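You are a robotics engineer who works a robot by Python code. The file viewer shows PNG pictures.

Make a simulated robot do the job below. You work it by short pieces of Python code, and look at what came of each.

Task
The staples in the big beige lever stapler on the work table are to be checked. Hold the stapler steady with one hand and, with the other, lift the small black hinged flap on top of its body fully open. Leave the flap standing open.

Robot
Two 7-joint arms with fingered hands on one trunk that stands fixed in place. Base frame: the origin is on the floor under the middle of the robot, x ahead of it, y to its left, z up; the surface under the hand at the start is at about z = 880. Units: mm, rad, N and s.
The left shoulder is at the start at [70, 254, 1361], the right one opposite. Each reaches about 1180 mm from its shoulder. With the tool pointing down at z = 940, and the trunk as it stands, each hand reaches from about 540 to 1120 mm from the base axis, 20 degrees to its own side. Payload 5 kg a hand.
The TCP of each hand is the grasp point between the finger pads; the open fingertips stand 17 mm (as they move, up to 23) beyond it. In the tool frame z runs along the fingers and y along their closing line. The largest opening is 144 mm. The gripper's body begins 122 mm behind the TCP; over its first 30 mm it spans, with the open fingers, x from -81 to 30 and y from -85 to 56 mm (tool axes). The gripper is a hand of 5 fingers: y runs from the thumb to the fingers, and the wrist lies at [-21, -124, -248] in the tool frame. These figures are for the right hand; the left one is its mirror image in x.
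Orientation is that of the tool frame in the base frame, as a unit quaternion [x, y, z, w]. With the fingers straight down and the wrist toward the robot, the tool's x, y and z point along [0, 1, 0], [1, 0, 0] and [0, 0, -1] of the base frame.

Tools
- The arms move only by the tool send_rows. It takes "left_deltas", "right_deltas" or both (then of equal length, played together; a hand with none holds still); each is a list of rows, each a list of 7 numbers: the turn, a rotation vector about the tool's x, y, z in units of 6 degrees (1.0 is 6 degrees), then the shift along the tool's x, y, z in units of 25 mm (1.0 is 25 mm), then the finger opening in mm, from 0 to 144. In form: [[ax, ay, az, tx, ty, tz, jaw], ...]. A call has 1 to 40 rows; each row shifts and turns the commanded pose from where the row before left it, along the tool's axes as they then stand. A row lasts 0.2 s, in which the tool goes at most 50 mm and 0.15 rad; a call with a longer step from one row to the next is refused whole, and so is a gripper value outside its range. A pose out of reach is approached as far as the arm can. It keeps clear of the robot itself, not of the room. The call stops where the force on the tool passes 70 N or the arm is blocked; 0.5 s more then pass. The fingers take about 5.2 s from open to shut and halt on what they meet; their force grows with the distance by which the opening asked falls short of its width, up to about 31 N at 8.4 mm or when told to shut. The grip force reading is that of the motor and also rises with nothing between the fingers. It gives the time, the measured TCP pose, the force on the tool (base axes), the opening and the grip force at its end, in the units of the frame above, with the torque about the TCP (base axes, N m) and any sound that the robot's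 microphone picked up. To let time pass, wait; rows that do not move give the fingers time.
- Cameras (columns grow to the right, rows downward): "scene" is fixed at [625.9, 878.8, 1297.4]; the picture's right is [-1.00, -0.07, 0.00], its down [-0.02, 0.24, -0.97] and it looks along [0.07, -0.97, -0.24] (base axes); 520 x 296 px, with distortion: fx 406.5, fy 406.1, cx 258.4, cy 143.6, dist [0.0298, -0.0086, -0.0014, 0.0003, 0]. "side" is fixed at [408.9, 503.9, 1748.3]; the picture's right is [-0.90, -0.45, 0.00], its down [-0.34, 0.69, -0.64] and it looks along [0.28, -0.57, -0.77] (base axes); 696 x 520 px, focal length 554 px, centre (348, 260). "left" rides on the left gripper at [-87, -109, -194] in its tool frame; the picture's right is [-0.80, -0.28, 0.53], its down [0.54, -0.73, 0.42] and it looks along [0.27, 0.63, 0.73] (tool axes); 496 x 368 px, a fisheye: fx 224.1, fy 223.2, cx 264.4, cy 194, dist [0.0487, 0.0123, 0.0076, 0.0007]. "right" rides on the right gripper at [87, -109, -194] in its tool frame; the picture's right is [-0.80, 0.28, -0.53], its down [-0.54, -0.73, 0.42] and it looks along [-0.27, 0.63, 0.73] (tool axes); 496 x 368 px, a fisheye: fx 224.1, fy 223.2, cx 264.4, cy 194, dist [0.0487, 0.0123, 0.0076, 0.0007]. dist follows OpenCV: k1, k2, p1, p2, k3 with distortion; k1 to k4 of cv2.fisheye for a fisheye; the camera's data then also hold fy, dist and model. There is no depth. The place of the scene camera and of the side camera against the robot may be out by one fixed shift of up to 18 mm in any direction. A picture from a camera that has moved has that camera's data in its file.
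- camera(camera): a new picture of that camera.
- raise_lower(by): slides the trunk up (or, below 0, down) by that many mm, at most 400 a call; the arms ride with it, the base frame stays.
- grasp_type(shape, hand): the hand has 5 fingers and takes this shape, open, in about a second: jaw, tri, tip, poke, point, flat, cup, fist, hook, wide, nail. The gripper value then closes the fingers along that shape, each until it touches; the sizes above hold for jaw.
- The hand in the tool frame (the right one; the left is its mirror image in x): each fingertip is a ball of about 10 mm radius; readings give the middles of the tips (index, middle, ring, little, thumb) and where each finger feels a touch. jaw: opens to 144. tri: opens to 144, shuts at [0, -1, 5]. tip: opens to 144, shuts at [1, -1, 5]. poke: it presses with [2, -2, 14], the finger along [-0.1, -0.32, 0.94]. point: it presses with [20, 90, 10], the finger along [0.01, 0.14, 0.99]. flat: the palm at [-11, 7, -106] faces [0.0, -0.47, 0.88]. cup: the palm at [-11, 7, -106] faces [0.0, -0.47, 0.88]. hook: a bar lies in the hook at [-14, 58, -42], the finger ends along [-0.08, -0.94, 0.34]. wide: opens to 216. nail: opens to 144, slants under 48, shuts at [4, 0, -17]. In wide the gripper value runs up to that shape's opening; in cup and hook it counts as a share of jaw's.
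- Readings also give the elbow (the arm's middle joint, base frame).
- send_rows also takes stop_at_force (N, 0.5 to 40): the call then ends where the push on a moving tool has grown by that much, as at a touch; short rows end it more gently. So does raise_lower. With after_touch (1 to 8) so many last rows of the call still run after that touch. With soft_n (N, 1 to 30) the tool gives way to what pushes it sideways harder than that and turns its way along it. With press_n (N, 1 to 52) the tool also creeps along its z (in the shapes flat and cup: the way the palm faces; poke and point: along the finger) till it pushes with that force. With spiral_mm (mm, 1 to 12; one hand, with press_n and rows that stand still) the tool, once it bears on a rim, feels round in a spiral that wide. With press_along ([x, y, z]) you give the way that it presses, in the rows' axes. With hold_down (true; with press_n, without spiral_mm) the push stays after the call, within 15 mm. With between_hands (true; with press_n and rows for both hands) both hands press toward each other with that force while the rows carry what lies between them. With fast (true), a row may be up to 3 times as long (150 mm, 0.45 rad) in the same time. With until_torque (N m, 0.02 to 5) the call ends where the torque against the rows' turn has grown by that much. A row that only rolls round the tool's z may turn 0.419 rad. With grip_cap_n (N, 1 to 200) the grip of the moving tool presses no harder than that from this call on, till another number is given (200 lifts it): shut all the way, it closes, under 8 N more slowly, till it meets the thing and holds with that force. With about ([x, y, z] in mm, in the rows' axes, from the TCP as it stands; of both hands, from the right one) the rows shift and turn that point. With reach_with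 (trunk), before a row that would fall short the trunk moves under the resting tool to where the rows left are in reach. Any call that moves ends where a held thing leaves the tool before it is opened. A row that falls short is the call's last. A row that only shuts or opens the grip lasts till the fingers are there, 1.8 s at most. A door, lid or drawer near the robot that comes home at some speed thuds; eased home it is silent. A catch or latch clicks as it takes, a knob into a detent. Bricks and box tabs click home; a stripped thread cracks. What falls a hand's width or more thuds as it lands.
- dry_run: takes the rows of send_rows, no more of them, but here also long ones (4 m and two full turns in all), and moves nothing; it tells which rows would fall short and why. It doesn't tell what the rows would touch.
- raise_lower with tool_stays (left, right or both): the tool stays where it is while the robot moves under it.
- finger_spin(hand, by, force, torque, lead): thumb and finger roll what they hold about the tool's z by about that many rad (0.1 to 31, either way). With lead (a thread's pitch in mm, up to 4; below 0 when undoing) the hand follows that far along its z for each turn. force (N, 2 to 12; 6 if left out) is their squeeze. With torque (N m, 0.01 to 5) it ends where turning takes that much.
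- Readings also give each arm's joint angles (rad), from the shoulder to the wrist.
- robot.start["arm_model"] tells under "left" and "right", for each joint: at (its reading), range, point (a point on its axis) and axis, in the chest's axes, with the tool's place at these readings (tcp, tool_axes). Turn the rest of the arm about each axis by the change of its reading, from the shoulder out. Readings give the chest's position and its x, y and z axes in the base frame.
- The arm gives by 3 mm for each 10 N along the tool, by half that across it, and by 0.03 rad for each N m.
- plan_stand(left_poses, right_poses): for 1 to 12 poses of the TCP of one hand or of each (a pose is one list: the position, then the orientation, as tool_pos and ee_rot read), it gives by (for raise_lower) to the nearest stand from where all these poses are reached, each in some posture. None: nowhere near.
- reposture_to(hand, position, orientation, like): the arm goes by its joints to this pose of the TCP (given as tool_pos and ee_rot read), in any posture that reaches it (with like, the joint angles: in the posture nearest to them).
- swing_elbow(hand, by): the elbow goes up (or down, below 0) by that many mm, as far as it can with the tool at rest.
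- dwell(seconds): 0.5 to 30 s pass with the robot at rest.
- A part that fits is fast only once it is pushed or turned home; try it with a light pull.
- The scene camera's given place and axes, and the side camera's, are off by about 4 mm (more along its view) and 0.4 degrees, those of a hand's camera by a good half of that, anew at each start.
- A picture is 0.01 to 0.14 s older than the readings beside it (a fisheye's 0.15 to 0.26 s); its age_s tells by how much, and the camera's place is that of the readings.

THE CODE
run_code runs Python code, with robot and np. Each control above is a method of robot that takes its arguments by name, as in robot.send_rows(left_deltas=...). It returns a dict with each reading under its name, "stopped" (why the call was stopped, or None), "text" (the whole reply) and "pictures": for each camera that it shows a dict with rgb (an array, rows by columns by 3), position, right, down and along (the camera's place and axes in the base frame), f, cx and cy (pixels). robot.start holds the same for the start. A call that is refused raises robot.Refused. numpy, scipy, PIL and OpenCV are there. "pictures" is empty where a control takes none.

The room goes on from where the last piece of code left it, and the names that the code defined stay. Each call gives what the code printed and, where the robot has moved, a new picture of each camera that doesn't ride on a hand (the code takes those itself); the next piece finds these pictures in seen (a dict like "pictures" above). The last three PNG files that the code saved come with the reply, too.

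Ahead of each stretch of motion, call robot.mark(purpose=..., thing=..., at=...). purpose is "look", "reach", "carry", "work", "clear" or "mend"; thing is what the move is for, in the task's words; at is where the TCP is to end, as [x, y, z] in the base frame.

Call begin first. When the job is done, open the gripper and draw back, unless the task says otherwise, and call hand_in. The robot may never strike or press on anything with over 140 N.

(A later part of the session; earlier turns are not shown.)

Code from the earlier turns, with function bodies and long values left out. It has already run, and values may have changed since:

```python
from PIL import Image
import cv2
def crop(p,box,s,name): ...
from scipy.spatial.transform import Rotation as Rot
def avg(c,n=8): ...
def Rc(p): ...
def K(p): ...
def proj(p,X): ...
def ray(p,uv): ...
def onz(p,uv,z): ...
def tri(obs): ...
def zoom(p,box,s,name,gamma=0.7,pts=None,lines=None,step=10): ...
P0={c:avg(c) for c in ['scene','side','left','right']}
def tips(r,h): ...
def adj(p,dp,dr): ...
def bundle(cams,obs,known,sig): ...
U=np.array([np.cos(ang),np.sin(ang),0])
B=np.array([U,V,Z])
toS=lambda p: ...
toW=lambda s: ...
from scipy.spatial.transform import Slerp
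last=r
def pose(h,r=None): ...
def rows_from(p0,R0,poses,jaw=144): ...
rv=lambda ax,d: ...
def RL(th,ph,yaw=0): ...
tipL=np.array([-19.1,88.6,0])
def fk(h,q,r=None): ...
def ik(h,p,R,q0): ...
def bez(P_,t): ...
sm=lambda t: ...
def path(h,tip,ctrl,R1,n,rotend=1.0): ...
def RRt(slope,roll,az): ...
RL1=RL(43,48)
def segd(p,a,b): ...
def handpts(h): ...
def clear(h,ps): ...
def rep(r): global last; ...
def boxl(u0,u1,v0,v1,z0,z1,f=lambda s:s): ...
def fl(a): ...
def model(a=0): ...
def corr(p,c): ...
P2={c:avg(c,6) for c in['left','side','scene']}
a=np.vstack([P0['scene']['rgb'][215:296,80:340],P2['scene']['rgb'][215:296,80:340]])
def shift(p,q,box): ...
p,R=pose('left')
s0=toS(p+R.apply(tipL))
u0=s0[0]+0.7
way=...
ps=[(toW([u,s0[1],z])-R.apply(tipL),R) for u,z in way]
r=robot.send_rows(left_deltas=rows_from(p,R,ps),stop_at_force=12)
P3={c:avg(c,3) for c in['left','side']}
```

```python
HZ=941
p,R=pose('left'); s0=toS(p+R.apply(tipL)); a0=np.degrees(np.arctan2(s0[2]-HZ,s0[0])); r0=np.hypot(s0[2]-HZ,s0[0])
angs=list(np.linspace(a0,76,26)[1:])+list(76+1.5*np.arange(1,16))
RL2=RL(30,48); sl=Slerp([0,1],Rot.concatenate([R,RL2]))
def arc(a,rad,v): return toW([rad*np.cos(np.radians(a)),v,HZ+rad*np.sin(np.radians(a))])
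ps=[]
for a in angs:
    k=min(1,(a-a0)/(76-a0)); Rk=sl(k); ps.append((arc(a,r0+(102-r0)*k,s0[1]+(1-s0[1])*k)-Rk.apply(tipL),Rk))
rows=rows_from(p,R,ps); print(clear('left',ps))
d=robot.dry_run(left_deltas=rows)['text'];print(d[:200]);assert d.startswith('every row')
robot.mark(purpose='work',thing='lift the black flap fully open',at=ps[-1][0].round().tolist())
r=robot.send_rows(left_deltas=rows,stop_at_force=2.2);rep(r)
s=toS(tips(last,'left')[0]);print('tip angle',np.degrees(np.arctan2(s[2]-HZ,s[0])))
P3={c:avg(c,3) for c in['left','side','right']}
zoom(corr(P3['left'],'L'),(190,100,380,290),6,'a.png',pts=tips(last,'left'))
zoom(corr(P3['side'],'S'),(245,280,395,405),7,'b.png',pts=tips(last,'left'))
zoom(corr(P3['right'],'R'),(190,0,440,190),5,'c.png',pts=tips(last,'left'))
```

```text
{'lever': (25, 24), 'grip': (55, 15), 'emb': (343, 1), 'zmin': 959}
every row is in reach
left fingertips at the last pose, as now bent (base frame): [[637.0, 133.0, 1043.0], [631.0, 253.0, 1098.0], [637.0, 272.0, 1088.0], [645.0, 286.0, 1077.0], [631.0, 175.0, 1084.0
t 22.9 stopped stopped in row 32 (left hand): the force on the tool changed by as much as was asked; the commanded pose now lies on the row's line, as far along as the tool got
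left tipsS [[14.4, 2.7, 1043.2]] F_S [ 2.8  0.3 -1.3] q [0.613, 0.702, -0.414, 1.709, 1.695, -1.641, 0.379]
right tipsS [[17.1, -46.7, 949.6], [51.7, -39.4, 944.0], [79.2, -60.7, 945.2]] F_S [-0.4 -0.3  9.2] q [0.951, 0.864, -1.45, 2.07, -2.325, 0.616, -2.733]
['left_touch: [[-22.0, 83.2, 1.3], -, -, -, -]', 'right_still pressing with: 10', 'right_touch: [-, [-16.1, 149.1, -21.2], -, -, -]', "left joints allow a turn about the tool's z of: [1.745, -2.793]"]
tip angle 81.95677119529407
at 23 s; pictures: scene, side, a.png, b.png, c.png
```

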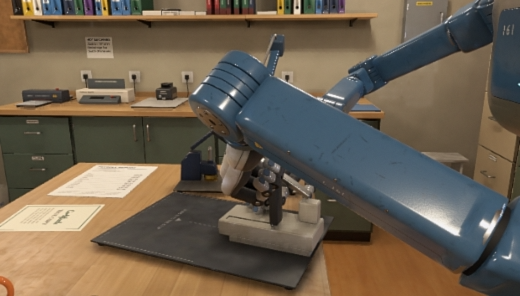

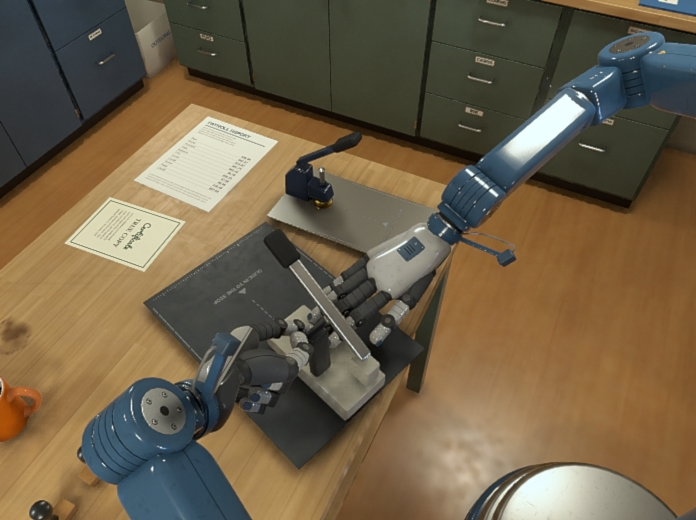

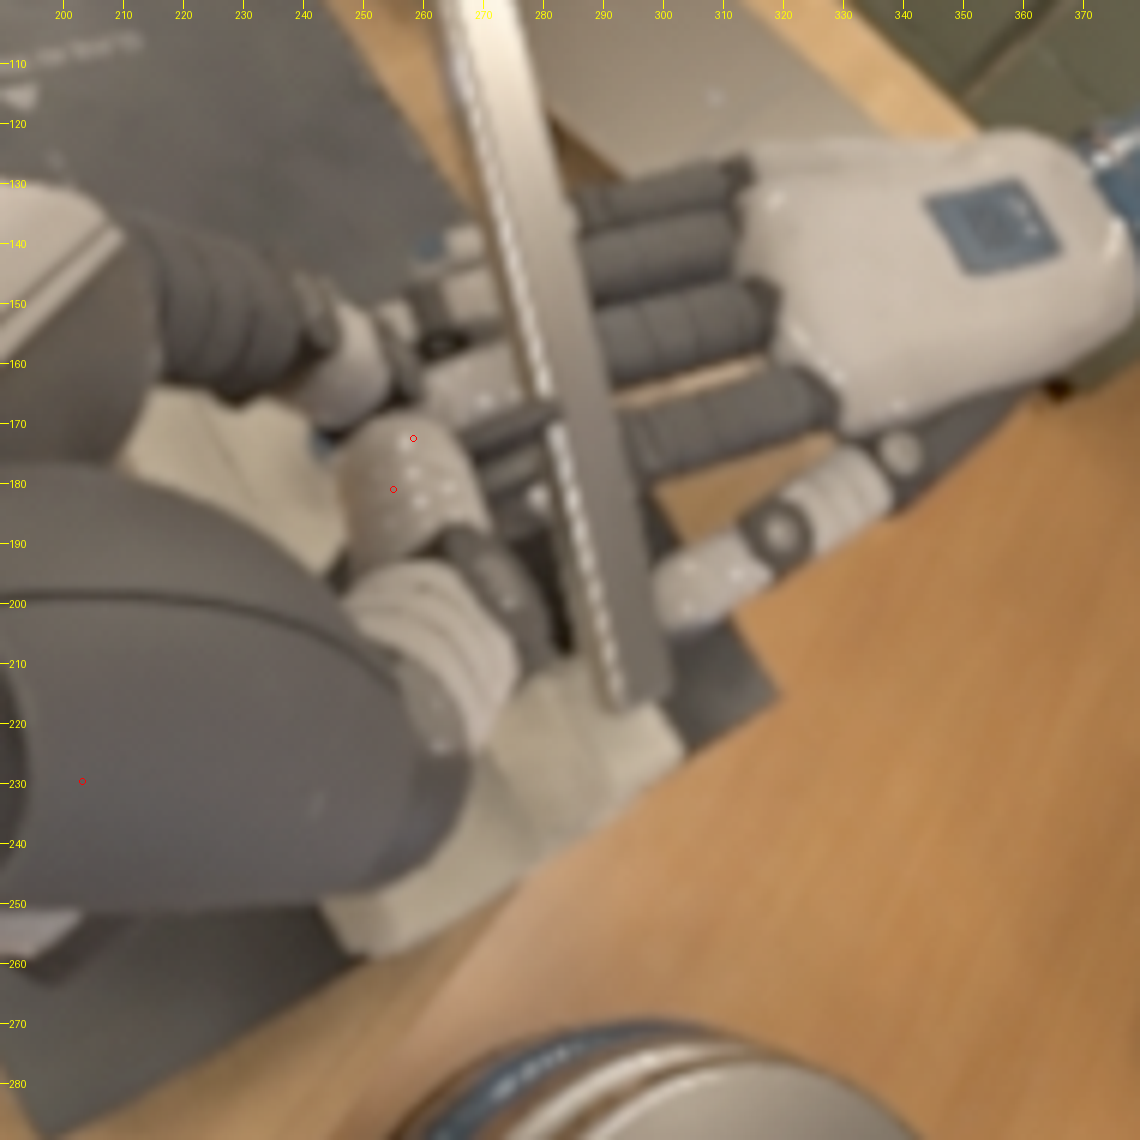

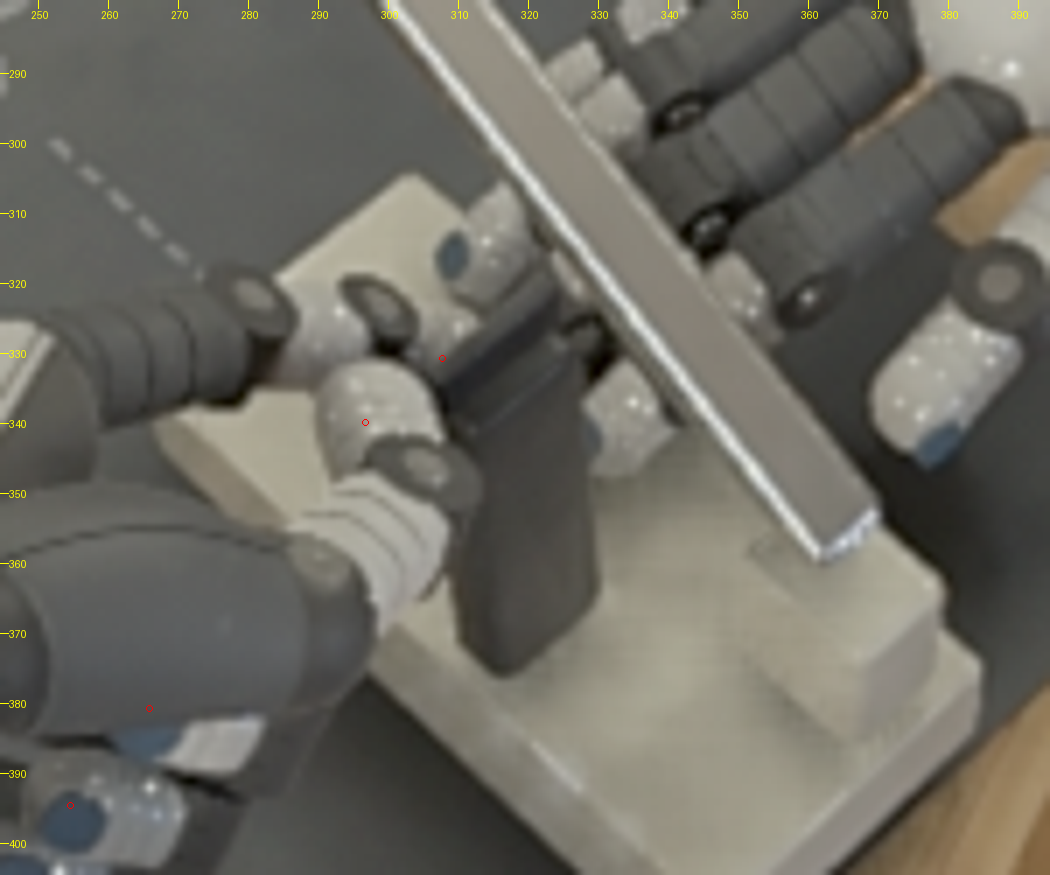

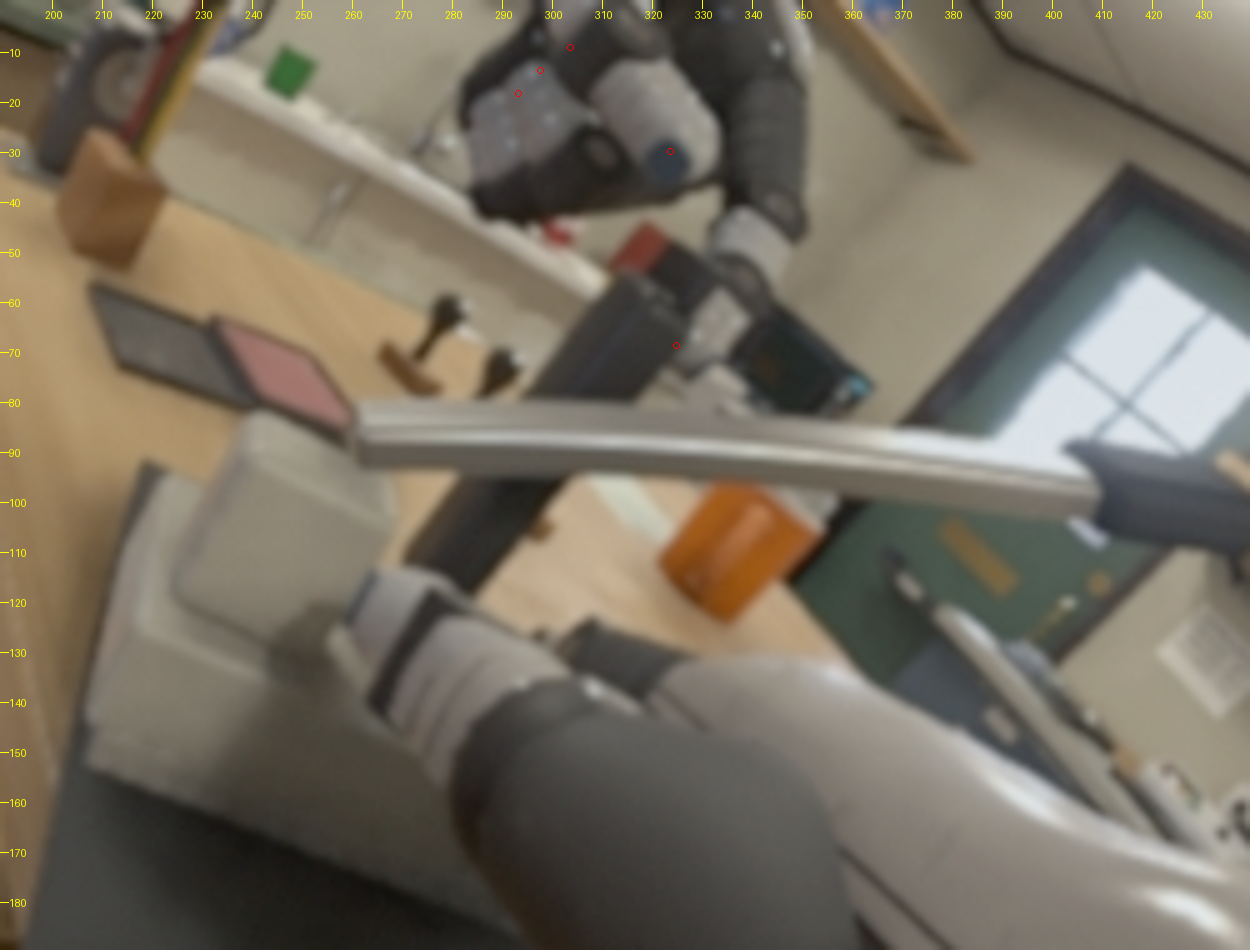

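```python
P4={c:avg(c,8) for c in['scene','side','right']}
print(last['left_fingertips'][0], toS(pose('left')[0]+pose('left')[1].apply(tipL)))
HZ=942.5
for a in(80,85,90,95): print(a,proj(corr(P4['side'],'S'),[toW(fl(a)(np.array(s))) for s in([125,16,943],[125,-20,943])]).round(1).tolist())
zoom(corr(P4['scene'],'C'),(210,140,330,250),9,'a.png',lines=model(87)[12:])
zoom(corr(P4['side'],'S'),(285,300,355,390),12,'b.png',lines=model(87)[24:])
zoom(corr(P4['right'],'R'),(250,30,360,140),9,'c.png',lines=model(87)[12:])
```

```text
[-18.9, 89.6, -0.5] [  13.33216489    2.65582589 1043.43526535]
80 [[297.1, 325.2], [315.1, 310.7]]
85 [[302.0, 329.1], [320.0, 314.5]]
90 [[307.0, 333.5], [325.1, 318.7]]
95 [[312.2, 338.3], [330.3, 323.3]]
at 23 s; pictures: a.png, b.png, c.png
```

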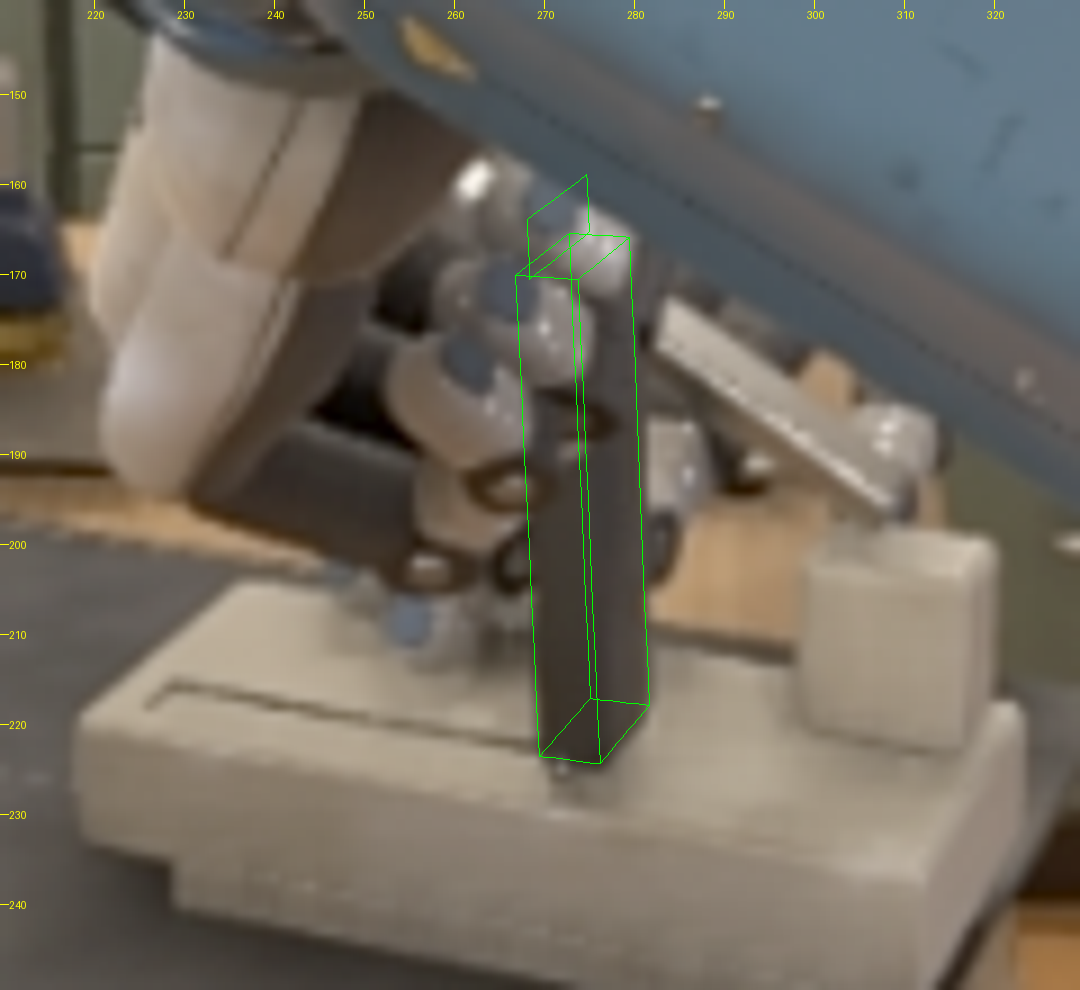

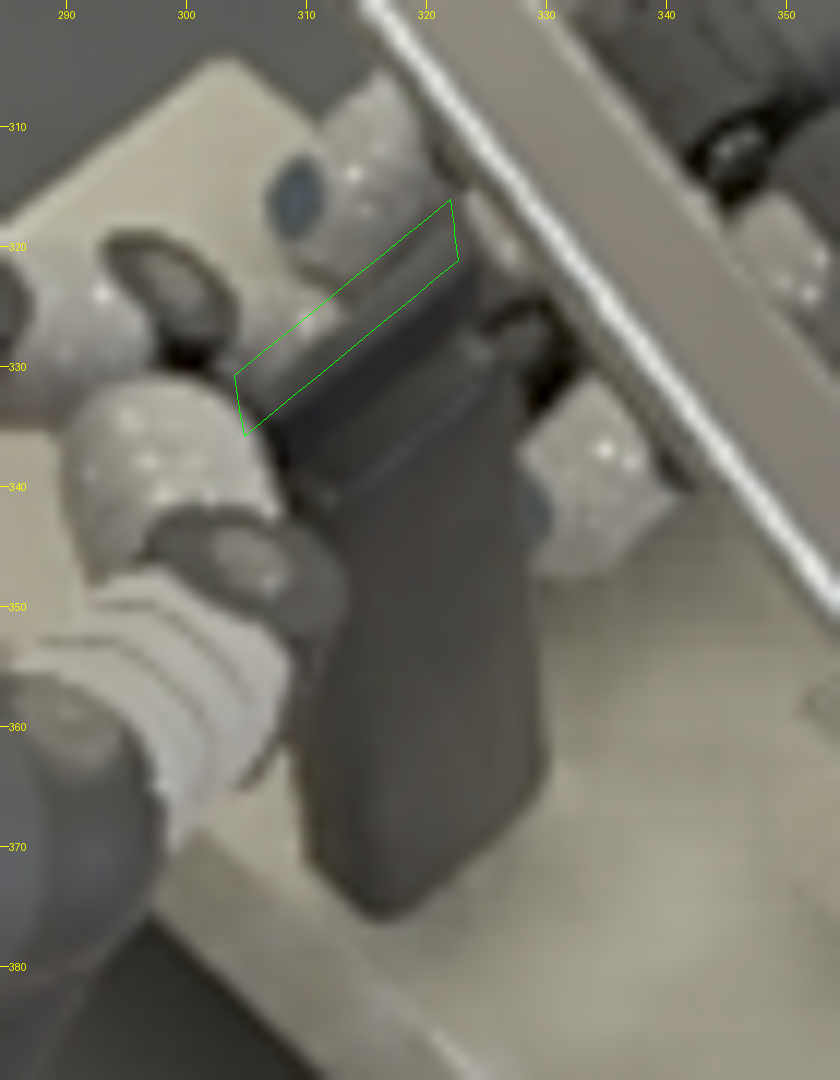

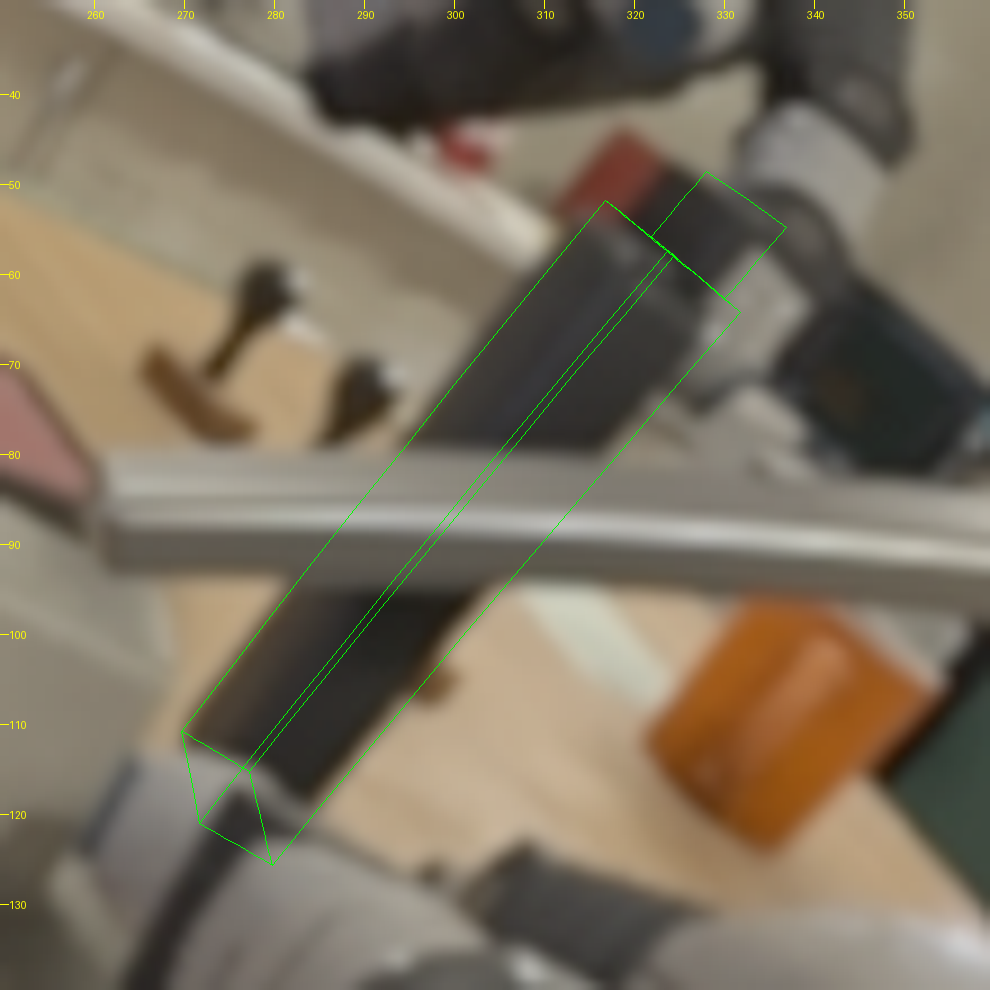

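```python
p,R=pose('left')
ps=[(p-U*k,R) for k in(1.2,2.4,3.6,4.8,4.8,4.8)]
robot.mark(purpose='work',thing='press the black flap home against its open stop',at=ps[-1][0].round().tolist())
r=robot.send_rows(left_deltas=rows_from(p,R,ps),stop_at_force=4);rep(r)
P5={c:avg(c,8) for c in['side','right']}
print('flap shift px',shift(P4['side'],P5['side'],(314,318,332,352)))
a=np.hstack([P4['side']['rgb'][300:390,285:355],P5['side']['rgb'][300:390,285:355]])
Image.fromarray((255*(a/255)**.7).astype(np.uint8)).resize((a.shape[1]*10,a.shape[0]*10),Image.BICUBIC).save('a.png')
```

```text
t 24.5 stopped stopped in row 5 (left hand): the force on the tool changed by as much as was asked; the commanded pose now lies on the row's line, as far along as the tool got
left tipsS [[14.7, 2.7, 1043.1]] F_S [ 8.1 -1.  -2.1] q [0.606, 0.709, -0.41, 1.723, 1.689, -1.632, 0.396]
right tipsS [[17.6, -46.6, 949.8], [52.1, -39.3, 944.2], [78.9, -61.0, 943.8]] F_S [0.8 1.  9.7] q [0.951, 0.864, -1.45, 2.072, -2.325, 0.618, -2.731]
['left_touch: [[-22.4, 83.1, -0.1], -, -, -, -]', 'right_still pressing with: 10', 'right_touch: [-, [-14.7, 149.1, -20.5], [-46.3, 137.6, -25.8], -, -]', "left joints allow a turn about the tool's z of: [1.745, -2.793]"]
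flap shift px (0.987, array([-0.12, -0.09], dtype=float32))
at 25 s; pictures: scene, side, a.png
```

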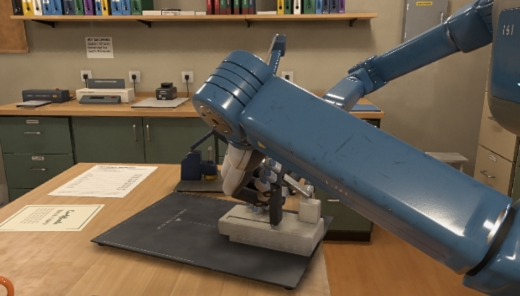

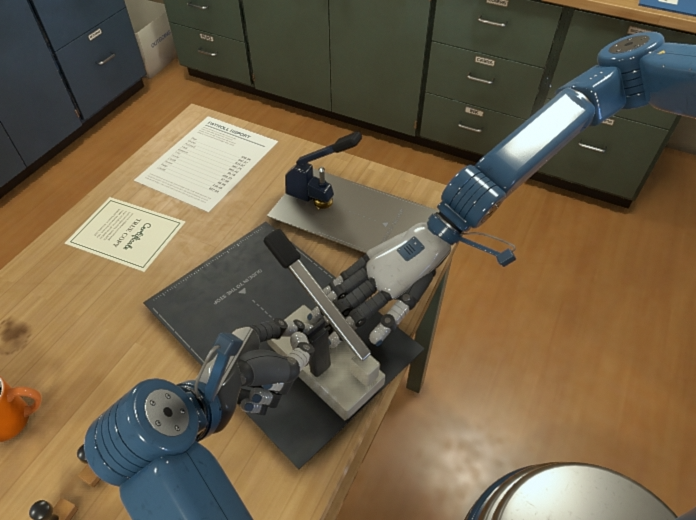

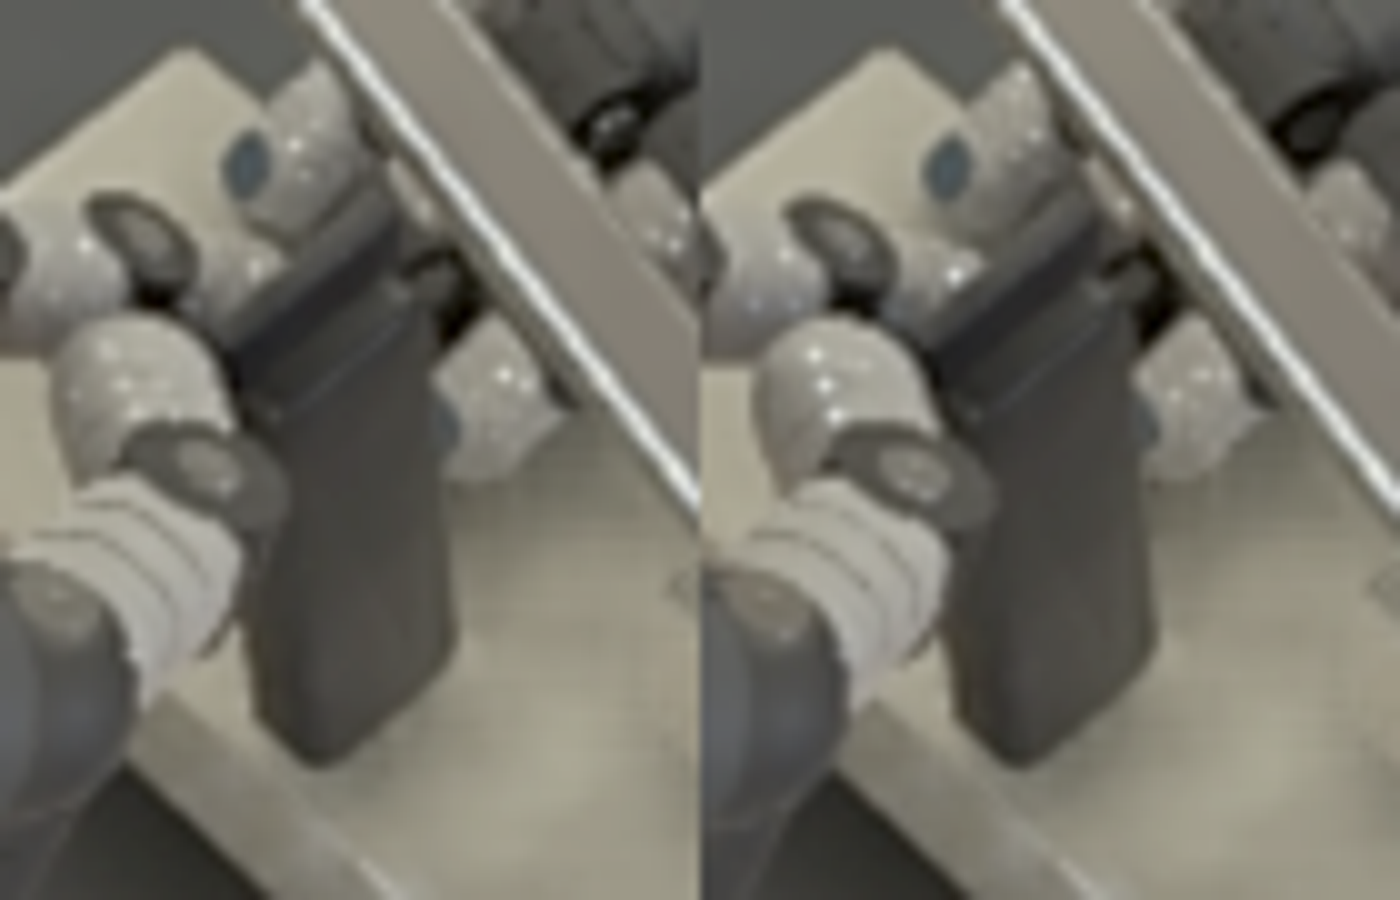

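```python
p,R=pose('left'); s0=toS(p+R.apply(tipL))
ctrl=[toW(s0+[10,0,0]),toW(s0+[35,5,3]),toW([55,90,1090]),toW([60,230,1170])]
ps=[(p+U*k,R) for k in(2.5,5.5,10)]+[(bez(ctrl,t)-R.apply(tipL),R) for t in(.1,.22,.35,.48,.6,.71,.81,.89,.95,.985,1)]
rows=rows_from(p,R,ps);print(clear('left',ps))
d=robot.dry_run(left_deltas=rows)['text'];print(d[:200]);assert d.startswith('every row')
robot.mark(purpose='clear',thing='black flap',at=ps[-1][0].round().tolist())
r=robot.send_rows(left_deltas=rows);rep(r)
P6={c:avg(c,6) for c in['scene','side','right']}
zoom(corr(P6['scene'],'C'),(210,140,330,250),8,'a.png',lines=model(89)[12:])
zoom(corr(P6['side'],'S'),(245,280,395,405),7,'b.png')
zoom(corr(P6['right'],'R'),(250,30,360,140),8,'c.png',lines=model(89)[12:])
```

```text
{'lever': (27, 2), 'grip': (65, 4), 'emb': (372, 3), 'zmin': 1032}
every row is in reach
left fingertips at the last pose, as now bent (base frame): [[781.0, 324.0, 1172.0], [772.0, 445.0, 1228.0], [778.0, 464.0, 1218.0], [785.0, 478.0, 1207.0], [773.0, 366.0, 1213.0
t 28.6 stopped None
left tipsS [[62.0, 226.6, 1173.5]] F_S [-0.7  0.3  0.5] q [1.112, 0.82, -0.651, 1.103, 1.899, -1.868, 0.073]
right tipsS [[17.6, -45.9, 949.9], [52.1, -38.7, 944.3], [78.9, -60.4, 944.0]] F_S [-0.9  0.   8.8] q [0.953, 0.864, -1.45, 2.07, -2.323, 0.62, -2.733]
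['right_still pressing with: 10', 'right_touch: [-, [-16.0, 149.1, -19.7], -, -, -]', "left joints allow a turn about the tool's z of: [0.698, -2.094]"]
at 29 s; pictures: scene, side, a.png, b.png, c.png
```

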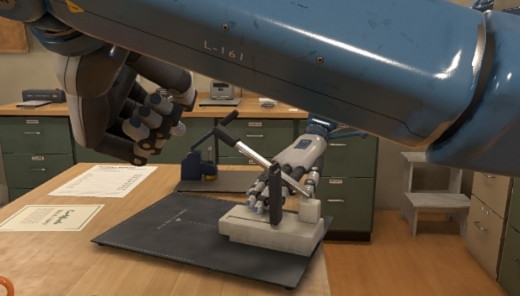

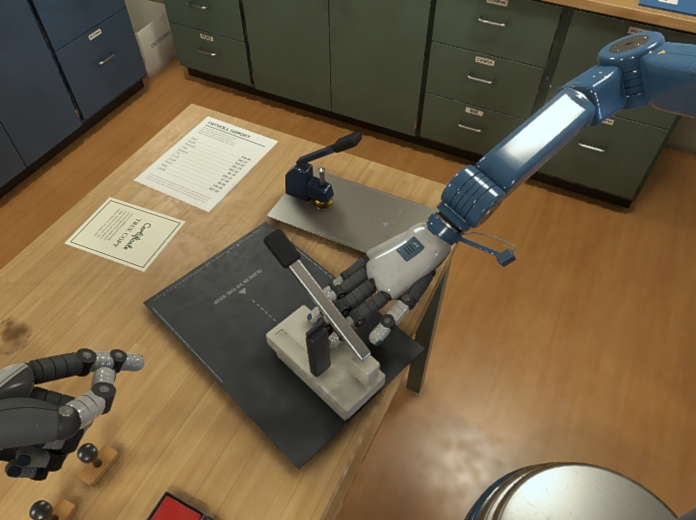

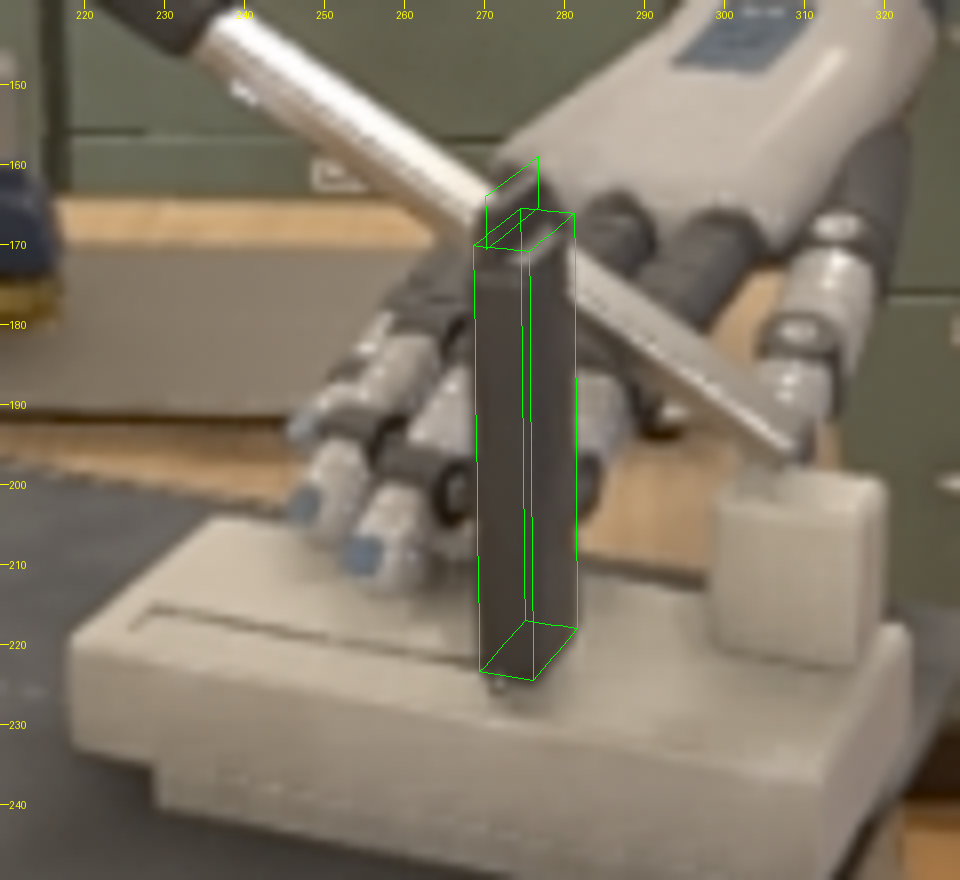

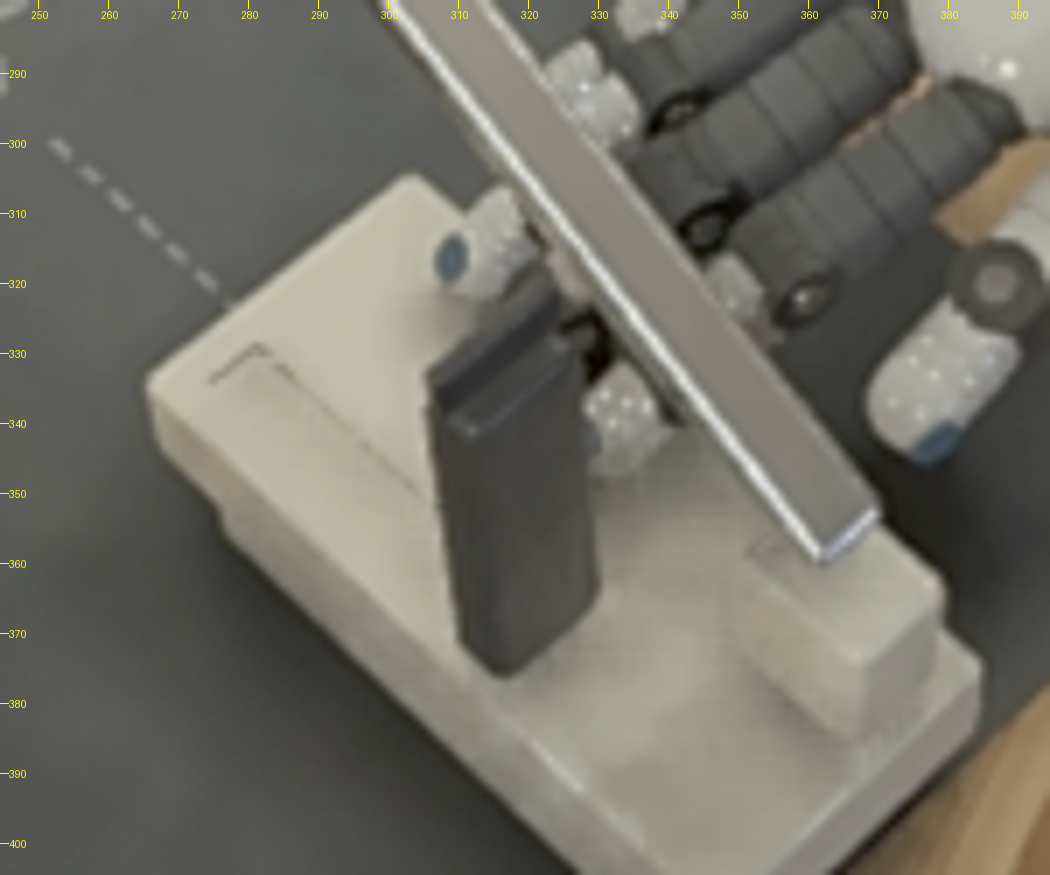

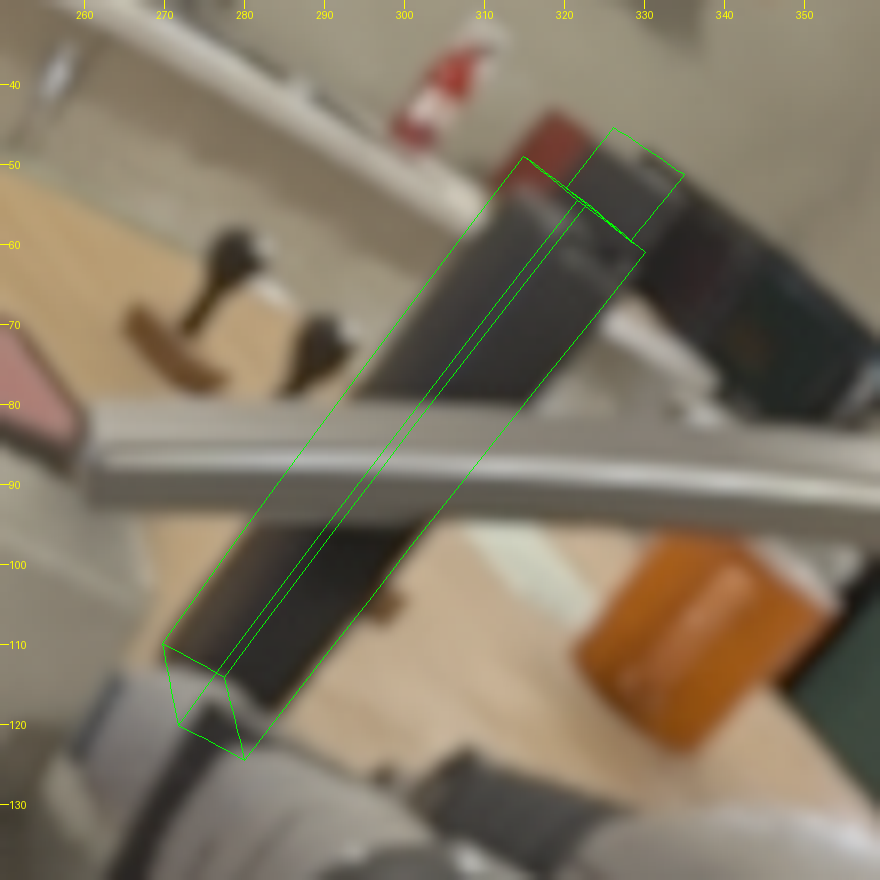

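```python
p,R=pose('right')
offs=[(0,0,6),(0,0,13),(0,-3,20),(0,-12,26),(-2,-30,33),(-6,-55,44),(-12,-82,60),(-18,-108,82),(-23,-128,107),(-27,-142,132),(-29,-150,152),(-30,-154,165),(-30,-155,170)]
ps=[(p+np.array(o,float)@B,R) for o in offs]
rows=rows_from(p,R,ps);print(clear('right',ps))
d=robot.dry_run(right_deltas=rows)['text'];print(d[:300]);assert d.startswith('every row') and clear('right',ps)['lever'][0]>15
robot.mark(purpose='clear',thing='stapler',at=ps[-1][0].round().tolist())
r=robot.send_rows(right_deltas=rows);rep(r)
P7={c:avg(c,6) for c in['scene','side']}
zoom(corr(P7['scene'],'C'),(200,115,340,265),7,'a.png',lines=model(89)[12:])
a=np.hstack([P0['side']['rgb'][120:480,130:460],P7['side']['rgb'][120:480,130:460]])
Image.fromarray(a).resize((a.shape[1]*2,a.shape[0]*2),Image.BICUBIC).save('b.png')
print('plate',shift(P0['scene'],P7['scene'],(84,230,115,252)),shift(P0['scene'],P7['scene'],(275,270,310,295)),'lever',shift(P0['scene'],P7['scene'],(210,122,250,155)))
```

```text
{'lever': (24, 1), 'grip': (86, 3), 'emb': (157, 10), 'zmin': 939}
every row is in reach
right fingertips at the last pose, as now bent (base frame): [[580.0, -55.0, 1115.0], [615.0, -60.0, 1108.0], [633.0, -88.0, 1109.0], [638.0, -136.0, 1114.0], [513.0, -82.0, 1141.0]]
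t 31.7 stopped None
left tipsS [[60.4, 225.9, 1174.0]] F_S [-0.6  0.5 -0.1] q [1.112, 0.82, -0.651, 1.103, 1.899, -1.868, 0.073]
right tipsS [[-9.4, -195.2, 1115.0], [25.7, -188.2, 1107.5], [51.8, -209.9, 1108.6]] F_S [0.3 0.9 0.7] q [1.171, 1.285, -1.353, 2.396, -1.833, 0.731, -2.941]
["right joints allow a turn about the tool's z of: [0.349, 0.0]"]
plate (0.993, array([-0.05,  0.09], dtype=float32)) (0.88, array([0.38, 0.25], dtype=float32)) lever (0.997, array([-0.01,  0.  ], dtype=float32))
at 32 s; pictures: scene, side, a.png, b.png
```

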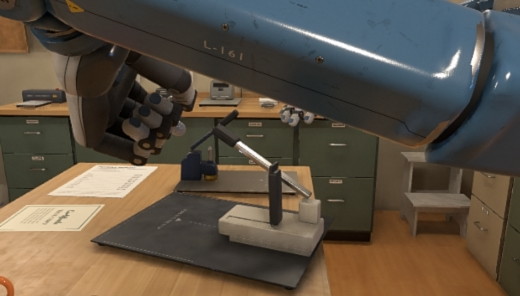

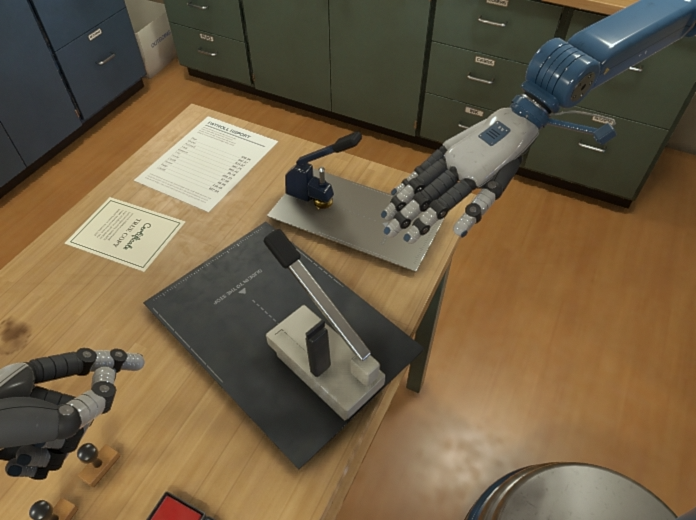

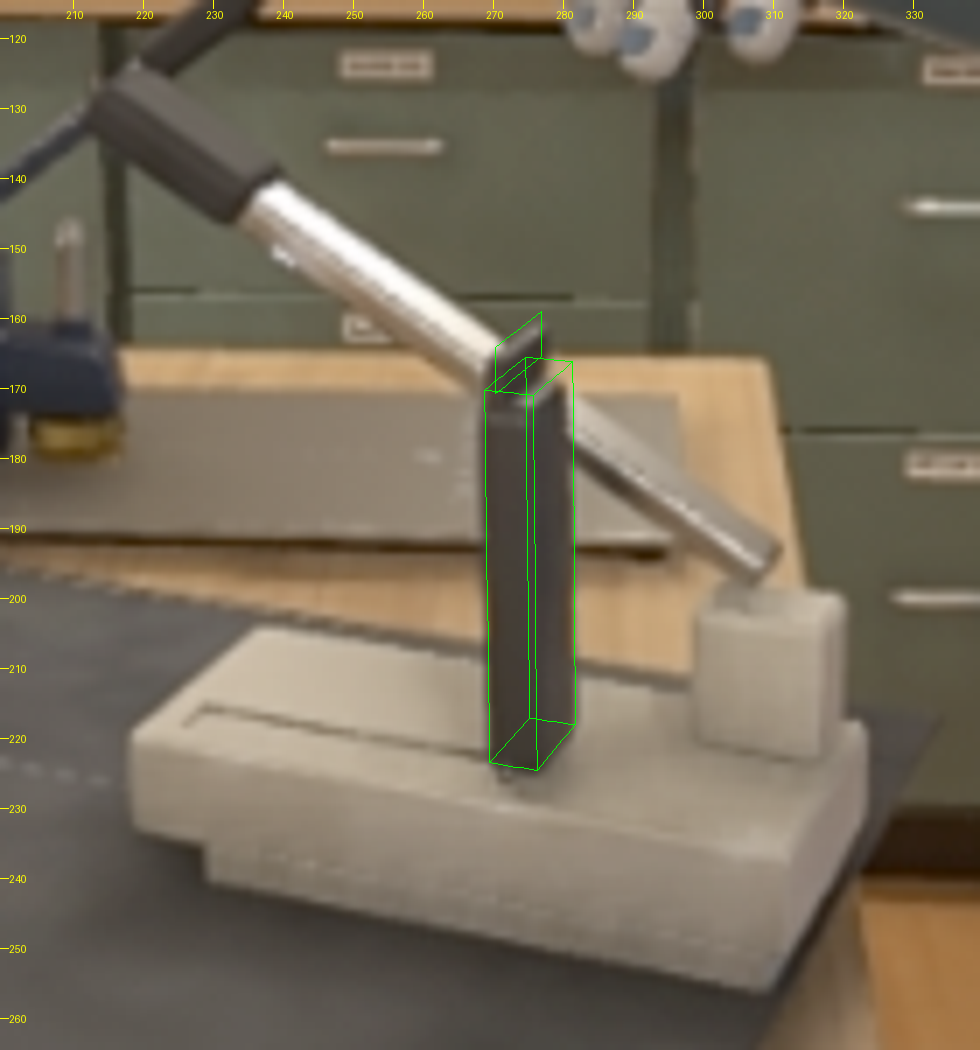

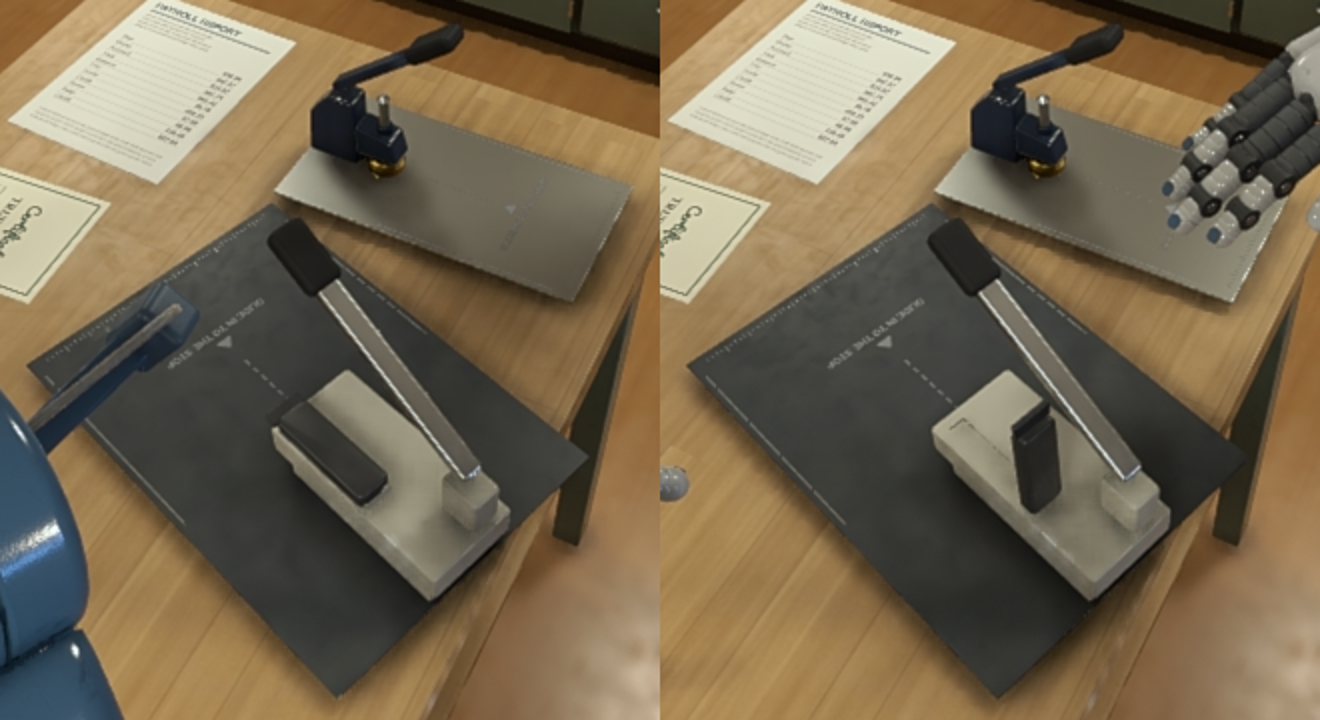

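Request:
hand_in()

```text
Handed in.
```

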